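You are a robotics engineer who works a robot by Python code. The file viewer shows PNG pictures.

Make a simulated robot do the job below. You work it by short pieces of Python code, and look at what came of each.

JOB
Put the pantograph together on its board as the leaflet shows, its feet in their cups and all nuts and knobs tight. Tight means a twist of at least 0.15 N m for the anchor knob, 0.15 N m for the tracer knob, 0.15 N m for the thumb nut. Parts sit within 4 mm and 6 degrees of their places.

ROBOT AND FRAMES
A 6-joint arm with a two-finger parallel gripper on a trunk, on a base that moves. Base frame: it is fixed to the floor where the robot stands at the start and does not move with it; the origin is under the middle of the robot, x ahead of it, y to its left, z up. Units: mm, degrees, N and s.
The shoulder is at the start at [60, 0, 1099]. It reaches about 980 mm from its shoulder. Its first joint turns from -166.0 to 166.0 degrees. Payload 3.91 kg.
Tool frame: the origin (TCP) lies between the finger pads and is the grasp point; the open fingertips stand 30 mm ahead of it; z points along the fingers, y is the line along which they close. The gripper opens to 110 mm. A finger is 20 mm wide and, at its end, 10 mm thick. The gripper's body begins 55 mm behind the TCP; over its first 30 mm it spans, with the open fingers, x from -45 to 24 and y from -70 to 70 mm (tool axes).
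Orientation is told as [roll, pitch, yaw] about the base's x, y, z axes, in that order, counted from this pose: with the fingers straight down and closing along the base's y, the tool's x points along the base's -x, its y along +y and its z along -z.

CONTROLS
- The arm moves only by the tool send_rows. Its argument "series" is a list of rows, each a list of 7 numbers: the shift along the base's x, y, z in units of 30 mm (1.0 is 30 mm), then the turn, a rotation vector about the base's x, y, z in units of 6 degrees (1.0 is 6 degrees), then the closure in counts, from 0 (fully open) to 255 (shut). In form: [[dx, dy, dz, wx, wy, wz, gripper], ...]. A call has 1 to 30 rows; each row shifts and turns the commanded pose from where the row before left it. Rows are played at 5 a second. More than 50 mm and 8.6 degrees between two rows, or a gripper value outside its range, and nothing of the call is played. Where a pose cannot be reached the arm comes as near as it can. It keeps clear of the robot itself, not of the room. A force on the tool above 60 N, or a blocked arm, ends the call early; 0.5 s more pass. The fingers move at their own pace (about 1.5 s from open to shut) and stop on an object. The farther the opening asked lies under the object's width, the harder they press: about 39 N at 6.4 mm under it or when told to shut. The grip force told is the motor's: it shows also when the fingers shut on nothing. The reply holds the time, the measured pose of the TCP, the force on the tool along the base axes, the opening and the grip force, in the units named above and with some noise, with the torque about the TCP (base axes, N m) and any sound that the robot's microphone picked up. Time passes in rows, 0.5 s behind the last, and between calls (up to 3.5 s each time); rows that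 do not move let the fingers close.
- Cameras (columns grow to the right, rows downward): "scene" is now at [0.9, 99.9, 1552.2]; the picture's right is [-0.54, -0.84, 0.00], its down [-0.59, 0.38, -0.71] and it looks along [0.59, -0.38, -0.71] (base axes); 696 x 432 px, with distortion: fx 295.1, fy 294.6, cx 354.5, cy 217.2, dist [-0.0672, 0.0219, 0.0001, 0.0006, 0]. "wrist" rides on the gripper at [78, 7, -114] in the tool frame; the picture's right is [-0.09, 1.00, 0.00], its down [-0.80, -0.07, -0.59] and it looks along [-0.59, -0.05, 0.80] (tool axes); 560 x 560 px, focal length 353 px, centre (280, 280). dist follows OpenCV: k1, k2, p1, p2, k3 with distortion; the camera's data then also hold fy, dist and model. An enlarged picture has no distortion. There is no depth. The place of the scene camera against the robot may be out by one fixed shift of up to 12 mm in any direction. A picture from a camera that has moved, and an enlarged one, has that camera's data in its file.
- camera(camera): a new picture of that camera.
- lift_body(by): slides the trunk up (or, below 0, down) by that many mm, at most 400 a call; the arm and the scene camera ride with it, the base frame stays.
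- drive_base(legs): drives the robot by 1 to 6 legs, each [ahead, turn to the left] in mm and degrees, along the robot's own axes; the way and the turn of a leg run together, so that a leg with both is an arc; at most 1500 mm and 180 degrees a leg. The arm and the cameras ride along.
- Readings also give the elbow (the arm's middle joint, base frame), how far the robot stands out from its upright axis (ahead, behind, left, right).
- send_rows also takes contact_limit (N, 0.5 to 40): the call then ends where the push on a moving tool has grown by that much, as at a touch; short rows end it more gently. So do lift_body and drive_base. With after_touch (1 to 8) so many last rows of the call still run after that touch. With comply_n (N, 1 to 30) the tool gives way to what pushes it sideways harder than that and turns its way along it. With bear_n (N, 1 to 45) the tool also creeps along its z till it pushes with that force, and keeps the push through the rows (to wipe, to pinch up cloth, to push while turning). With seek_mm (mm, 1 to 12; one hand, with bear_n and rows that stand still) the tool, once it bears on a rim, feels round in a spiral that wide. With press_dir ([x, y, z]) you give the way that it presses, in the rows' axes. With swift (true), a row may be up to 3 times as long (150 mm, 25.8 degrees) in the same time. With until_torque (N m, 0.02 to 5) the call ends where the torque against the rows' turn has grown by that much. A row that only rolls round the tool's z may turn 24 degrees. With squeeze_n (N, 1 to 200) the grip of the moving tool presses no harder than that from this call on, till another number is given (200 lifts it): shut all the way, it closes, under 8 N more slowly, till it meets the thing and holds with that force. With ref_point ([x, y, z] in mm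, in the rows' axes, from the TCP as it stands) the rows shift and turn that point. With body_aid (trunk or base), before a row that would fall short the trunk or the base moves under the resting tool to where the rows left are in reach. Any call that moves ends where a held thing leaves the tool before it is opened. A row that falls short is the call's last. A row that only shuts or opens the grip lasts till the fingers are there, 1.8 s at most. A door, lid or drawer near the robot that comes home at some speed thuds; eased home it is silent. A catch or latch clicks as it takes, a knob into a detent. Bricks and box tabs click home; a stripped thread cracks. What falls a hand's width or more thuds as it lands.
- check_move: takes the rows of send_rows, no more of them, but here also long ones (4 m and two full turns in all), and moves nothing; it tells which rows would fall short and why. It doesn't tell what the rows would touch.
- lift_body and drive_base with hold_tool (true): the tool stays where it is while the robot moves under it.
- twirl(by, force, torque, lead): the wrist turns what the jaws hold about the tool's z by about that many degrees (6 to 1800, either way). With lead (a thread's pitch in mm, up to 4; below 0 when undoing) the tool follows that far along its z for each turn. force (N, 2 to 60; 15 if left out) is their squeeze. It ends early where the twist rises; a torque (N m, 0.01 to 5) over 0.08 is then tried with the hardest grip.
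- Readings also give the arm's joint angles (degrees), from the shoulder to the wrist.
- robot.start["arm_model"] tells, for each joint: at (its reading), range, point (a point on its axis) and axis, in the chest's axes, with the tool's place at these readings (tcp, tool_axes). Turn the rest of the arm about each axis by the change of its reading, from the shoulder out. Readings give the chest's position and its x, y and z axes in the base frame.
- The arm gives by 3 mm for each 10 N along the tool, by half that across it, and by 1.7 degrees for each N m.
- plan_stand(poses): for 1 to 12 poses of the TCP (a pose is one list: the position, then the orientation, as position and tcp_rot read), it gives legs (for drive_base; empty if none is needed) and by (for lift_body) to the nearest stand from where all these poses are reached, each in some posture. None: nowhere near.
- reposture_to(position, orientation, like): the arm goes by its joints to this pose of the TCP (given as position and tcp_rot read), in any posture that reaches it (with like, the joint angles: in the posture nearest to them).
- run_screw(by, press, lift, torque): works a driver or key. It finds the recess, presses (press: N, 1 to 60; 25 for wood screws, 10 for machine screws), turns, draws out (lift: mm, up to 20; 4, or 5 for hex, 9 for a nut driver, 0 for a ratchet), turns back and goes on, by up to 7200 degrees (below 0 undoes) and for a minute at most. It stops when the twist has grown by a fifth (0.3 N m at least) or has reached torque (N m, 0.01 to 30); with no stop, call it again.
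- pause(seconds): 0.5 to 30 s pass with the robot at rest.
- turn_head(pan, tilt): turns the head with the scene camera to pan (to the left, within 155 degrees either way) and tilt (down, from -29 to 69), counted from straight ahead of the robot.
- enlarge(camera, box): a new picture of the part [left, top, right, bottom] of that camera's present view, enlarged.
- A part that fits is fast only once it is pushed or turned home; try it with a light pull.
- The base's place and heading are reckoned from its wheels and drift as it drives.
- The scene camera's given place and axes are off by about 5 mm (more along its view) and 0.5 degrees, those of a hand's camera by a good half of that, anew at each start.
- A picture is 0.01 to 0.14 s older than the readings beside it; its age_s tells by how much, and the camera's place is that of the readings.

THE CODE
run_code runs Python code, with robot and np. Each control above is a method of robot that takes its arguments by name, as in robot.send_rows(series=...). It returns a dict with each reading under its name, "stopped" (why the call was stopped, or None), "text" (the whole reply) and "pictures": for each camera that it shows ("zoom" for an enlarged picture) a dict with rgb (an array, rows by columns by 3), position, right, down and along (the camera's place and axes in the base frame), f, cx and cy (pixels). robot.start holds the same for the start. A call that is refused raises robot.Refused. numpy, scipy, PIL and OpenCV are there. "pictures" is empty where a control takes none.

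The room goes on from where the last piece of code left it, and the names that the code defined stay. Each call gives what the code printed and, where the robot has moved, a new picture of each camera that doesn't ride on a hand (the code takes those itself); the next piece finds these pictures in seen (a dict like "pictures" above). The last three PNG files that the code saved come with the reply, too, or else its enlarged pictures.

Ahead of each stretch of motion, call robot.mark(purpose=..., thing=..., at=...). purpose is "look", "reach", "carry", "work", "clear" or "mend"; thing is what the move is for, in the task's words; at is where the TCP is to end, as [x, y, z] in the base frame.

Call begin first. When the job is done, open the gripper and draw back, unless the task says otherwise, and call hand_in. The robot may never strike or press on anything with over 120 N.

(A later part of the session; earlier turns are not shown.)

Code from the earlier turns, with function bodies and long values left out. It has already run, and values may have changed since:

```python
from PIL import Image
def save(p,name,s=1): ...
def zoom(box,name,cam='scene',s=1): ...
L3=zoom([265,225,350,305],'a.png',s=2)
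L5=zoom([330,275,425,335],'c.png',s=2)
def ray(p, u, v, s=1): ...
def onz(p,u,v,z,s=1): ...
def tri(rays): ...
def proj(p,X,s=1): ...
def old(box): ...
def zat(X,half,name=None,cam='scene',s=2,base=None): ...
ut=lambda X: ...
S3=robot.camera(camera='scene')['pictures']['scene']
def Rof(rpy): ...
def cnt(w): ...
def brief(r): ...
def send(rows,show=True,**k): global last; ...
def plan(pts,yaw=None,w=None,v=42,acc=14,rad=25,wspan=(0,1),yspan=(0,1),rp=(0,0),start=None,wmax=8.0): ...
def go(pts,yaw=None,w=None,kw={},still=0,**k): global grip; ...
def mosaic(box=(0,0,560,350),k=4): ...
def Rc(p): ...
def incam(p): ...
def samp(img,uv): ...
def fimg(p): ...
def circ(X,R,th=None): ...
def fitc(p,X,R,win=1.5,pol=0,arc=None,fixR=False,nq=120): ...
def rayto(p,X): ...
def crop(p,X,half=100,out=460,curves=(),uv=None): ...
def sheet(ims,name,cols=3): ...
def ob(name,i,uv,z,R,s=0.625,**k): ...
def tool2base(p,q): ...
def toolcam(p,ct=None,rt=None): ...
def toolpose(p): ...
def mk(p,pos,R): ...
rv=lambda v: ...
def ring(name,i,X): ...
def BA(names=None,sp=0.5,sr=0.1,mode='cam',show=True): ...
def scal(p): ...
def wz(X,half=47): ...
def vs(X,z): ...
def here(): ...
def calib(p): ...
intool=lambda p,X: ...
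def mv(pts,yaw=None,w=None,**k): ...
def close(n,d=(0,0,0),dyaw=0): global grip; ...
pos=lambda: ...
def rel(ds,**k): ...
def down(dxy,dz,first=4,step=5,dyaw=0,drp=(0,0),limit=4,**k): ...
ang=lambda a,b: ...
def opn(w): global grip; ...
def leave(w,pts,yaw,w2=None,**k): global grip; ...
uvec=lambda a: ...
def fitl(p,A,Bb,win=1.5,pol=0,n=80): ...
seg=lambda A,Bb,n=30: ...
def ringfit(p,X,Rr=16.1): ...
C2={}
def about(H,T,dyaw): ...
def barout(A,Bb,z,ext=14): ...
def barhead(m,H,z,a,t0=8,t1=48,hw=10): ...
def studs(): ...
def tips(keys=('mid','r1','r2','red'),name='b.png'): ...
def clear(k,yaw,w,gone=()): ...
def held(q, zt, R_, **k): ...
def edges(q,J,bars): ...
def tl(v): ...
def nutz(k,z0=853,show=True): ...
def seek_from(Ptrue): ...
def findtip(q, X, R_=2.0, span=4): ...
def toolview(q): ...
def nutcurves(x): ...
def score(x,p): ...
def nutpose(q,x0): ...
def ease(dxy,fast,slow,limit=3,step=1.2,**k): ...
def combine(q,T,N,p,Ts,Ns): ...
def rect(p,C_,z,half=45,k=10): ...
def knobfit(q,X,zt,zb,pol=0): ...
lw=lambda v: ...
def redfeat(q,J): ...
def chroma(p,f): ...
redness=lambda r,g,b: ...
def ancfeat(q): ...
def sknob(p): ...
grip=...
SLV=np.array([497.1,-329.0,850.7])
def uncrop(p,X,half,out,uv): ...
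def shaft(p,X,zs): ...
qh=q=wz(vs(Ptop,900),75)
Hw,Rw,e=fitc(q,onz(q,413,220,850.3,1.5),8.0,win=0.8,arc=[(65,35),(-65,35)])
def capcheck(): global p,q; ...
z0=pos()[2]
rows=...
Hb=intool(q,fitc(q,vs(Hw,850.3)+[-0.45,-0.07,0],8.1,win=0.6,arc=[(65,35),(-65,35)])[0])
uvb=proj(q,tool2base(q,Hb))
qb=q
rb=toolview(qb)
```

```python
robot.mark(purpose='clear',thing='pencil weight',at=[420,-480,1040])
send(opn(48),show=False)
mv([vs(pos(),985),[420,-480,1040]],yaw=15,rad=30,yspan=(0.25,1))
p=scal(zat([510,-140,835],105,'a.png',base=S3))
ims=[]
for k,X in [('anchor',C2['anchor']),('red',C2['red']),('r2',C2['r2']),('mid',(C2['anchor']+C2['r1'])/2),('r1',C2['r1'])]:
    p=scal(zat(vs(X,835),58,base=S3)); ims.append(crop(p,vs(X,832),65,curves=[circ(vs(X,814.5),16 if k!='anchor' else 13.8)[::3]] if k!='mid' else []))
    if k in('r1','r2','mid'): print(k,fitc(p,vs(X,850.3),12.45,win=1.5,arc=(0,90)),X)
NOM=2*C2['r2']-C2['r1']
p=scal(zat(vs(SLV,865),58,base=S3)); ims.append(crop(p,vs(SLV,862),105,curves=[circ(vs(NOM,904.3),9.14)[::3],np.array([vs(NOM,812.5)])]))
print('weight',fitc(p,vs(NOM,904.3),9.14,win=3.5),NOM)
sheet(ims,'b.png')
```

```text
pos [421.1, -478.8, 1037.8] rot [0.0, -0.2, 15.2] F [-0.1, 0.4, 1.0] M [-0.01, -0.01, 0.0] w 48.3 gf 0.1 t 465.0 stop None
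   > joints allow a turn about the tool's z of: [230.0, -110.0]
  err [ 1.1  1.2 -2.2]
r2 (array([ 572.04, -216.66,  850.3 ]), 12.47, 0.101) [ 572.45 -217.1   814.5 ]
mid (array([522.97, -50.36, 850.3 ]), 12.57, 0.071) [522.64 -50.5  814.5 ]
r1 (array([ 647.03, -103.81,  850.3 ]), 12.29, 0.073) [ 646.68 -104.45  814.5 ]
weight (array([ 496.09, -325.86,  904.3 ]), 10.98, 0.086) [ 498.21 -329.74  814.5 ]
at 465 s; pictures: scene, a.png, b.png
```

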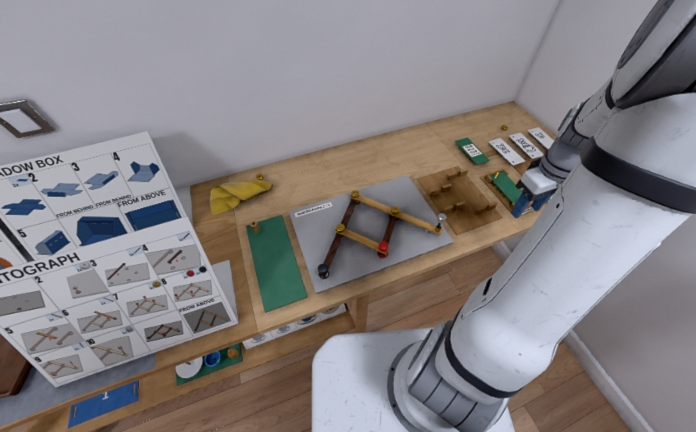

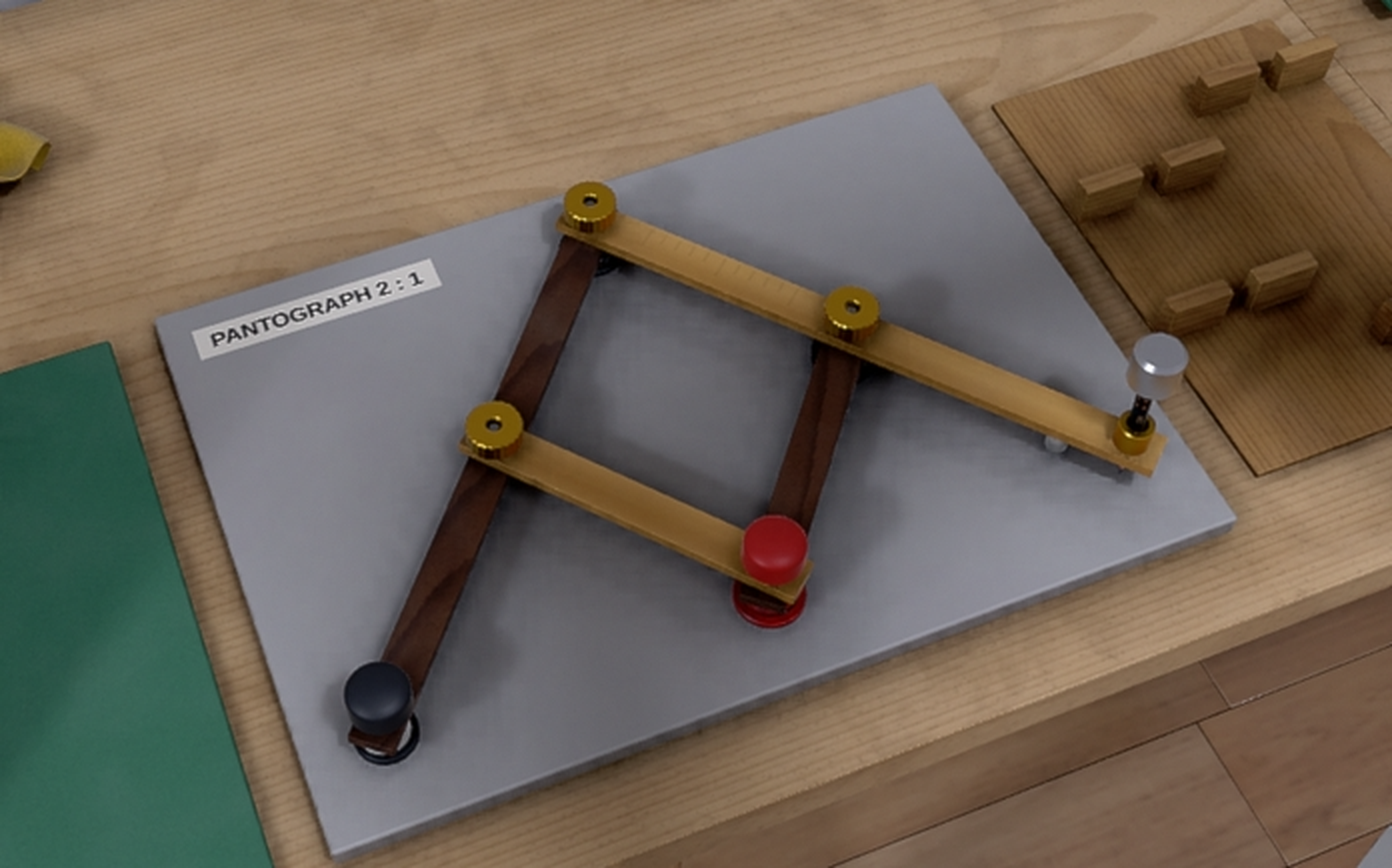

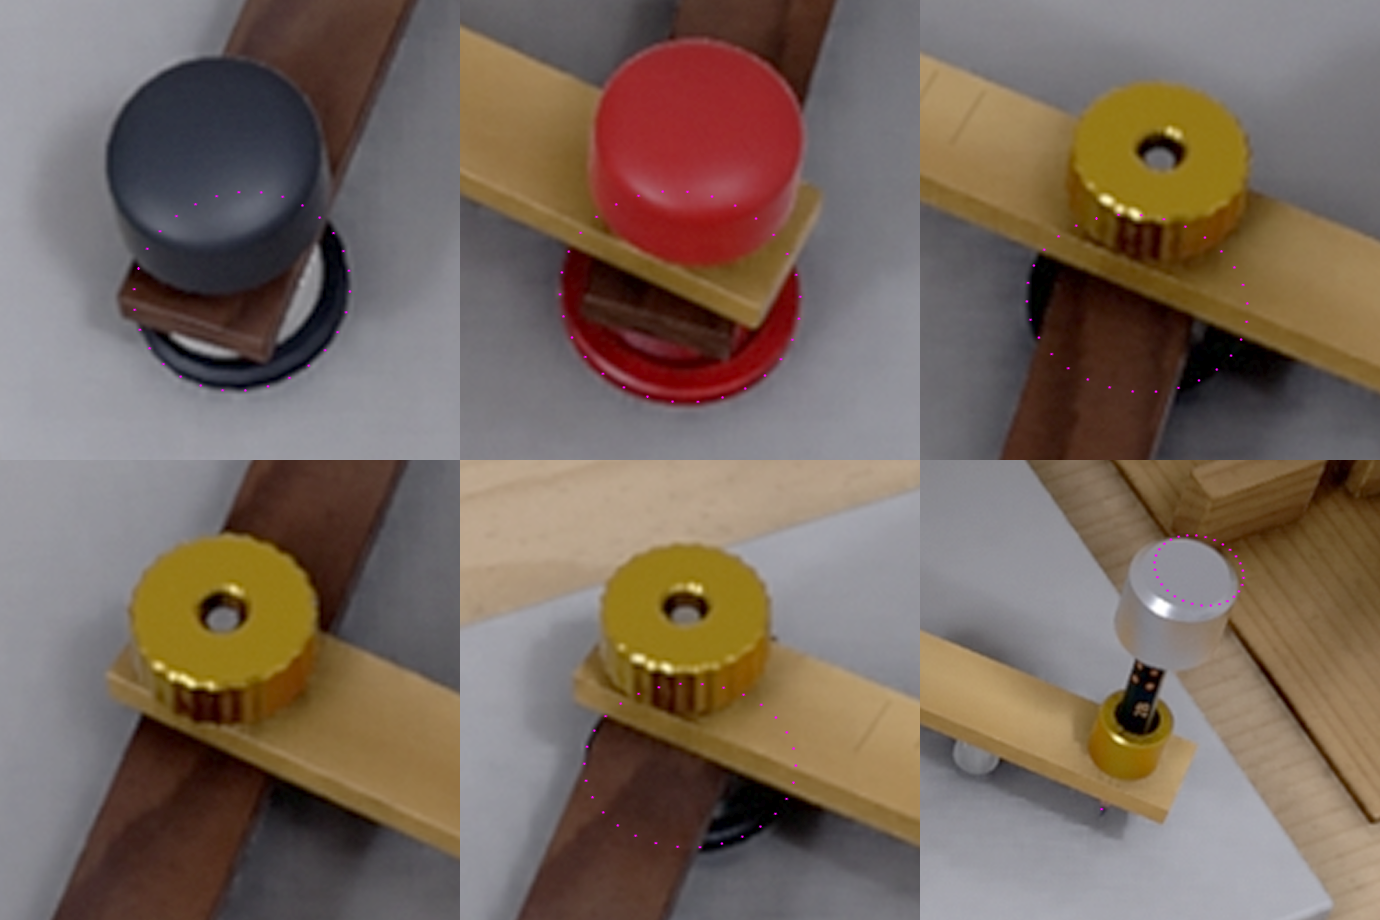

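```python
Wt=fitc(p,onz(p,*uncrop(p,vs(SLV,862),105,460,(1189-920,569-460)),904.3),9.14,win=0.8,arc=(0,110),fixR=True); Wl=fitc(p,vs(Wt[0],885),11.1,win=1.5,arc=(180,70),fixR=True)
print('weight top',Wt,Wt[0]-NOM,'low',Wl,Wl[0]-NOM); print('sleeve',fitc(p,vs(SLV,837.6),7.8,win=1.2,arc=(180,85)))
ims=[crop(p,vs(SLV,885),70,curves=[circ(Wt[0],9.14)[::3],circ(Wl[0],11.1)[::3]])]
for k,zb_ in (('red',837.8),('anchor',832)):
    pk=scal(zat(vs(C2[k],835),58,base=S3)); f_=fitc(pk,vs(C2[k],zb_+19.7),13.2,win=2,arc=(0,85)); print(k,f_,f_[0]-C2[k])
    a=-23.55; J=vs(C2[k],825.8); l=fitl(pk,J-13*uvec(a)-7*uvec(a+90),J-13*uvec(a)+7*uvec(a+90),win=2); print(' bar end',((l[0]+l[1])/2-J)@uvec(a))
    ims.append(crop(pk,vs(C2[k],822),45,curves=[circ(vs(C2[k],816),10.5)[::3]]))
sheet(ims,'a.png')
S4=robot.camera(camera='scene')['pictures']['scene']
Image.fromarray(np.vstack([S3['rgb'][90:340],S4['rgb'][90:340]])).resize((1392,1000),Image.LANCZOS).save('b.png')
```

```text
weight top (array([ 497.68, -327.14,  904.3 ]), 9.14, 0.037) [-0.53  2.6  89.8 ] low (array([ 497.33, -327.27,  885.  ]), 11.1, 0.101) [-0.88  2.48 70.5 ]
sleeve (array([ 497.31, -328.85,  837.6 ]), 7.7, 0.024)
red (array([ 449.67, -162.45,  857.5 ]), 12.75, 0.082) [ 1.14  0.43 43.  ]
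 bar end -13.663107613189476
anchor (array([399.51,   3.89, 851.7 ]), 13.01, 0.051) [ 0.91  0.43 37.2 ]
 bar end -14.095998565192643
at 465 s; pictures: a.png, b.png
```

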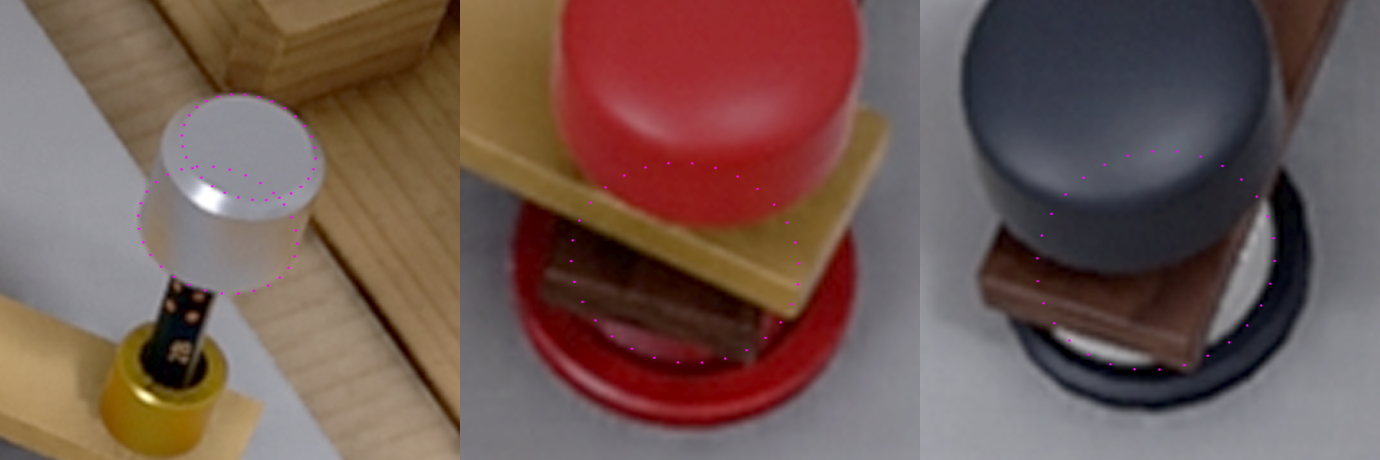

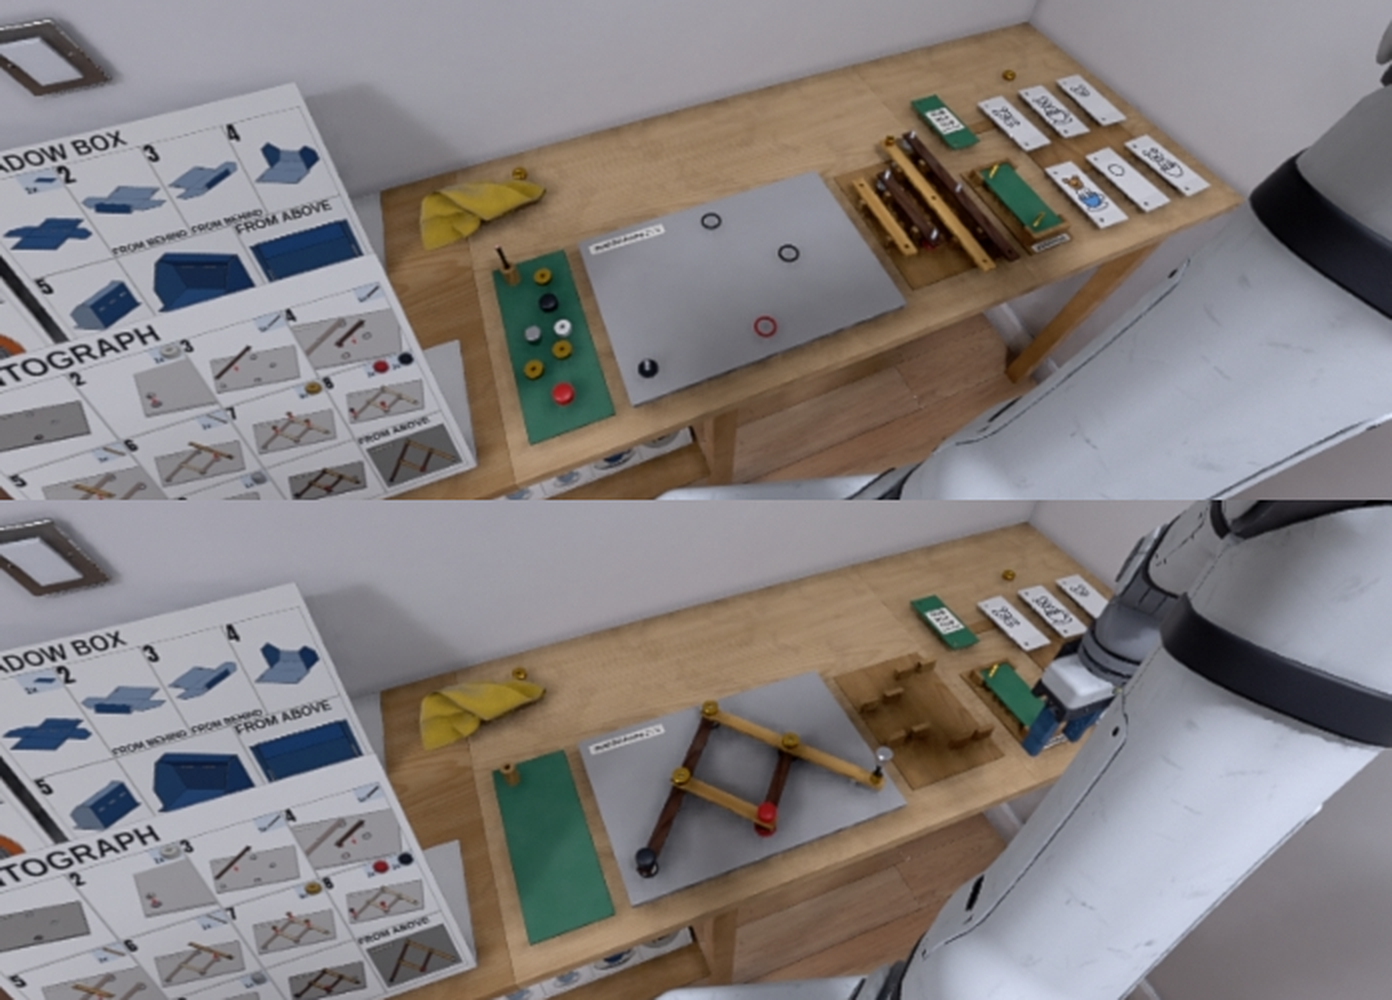

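Request:
hand_in()

```text
Handed in.
```

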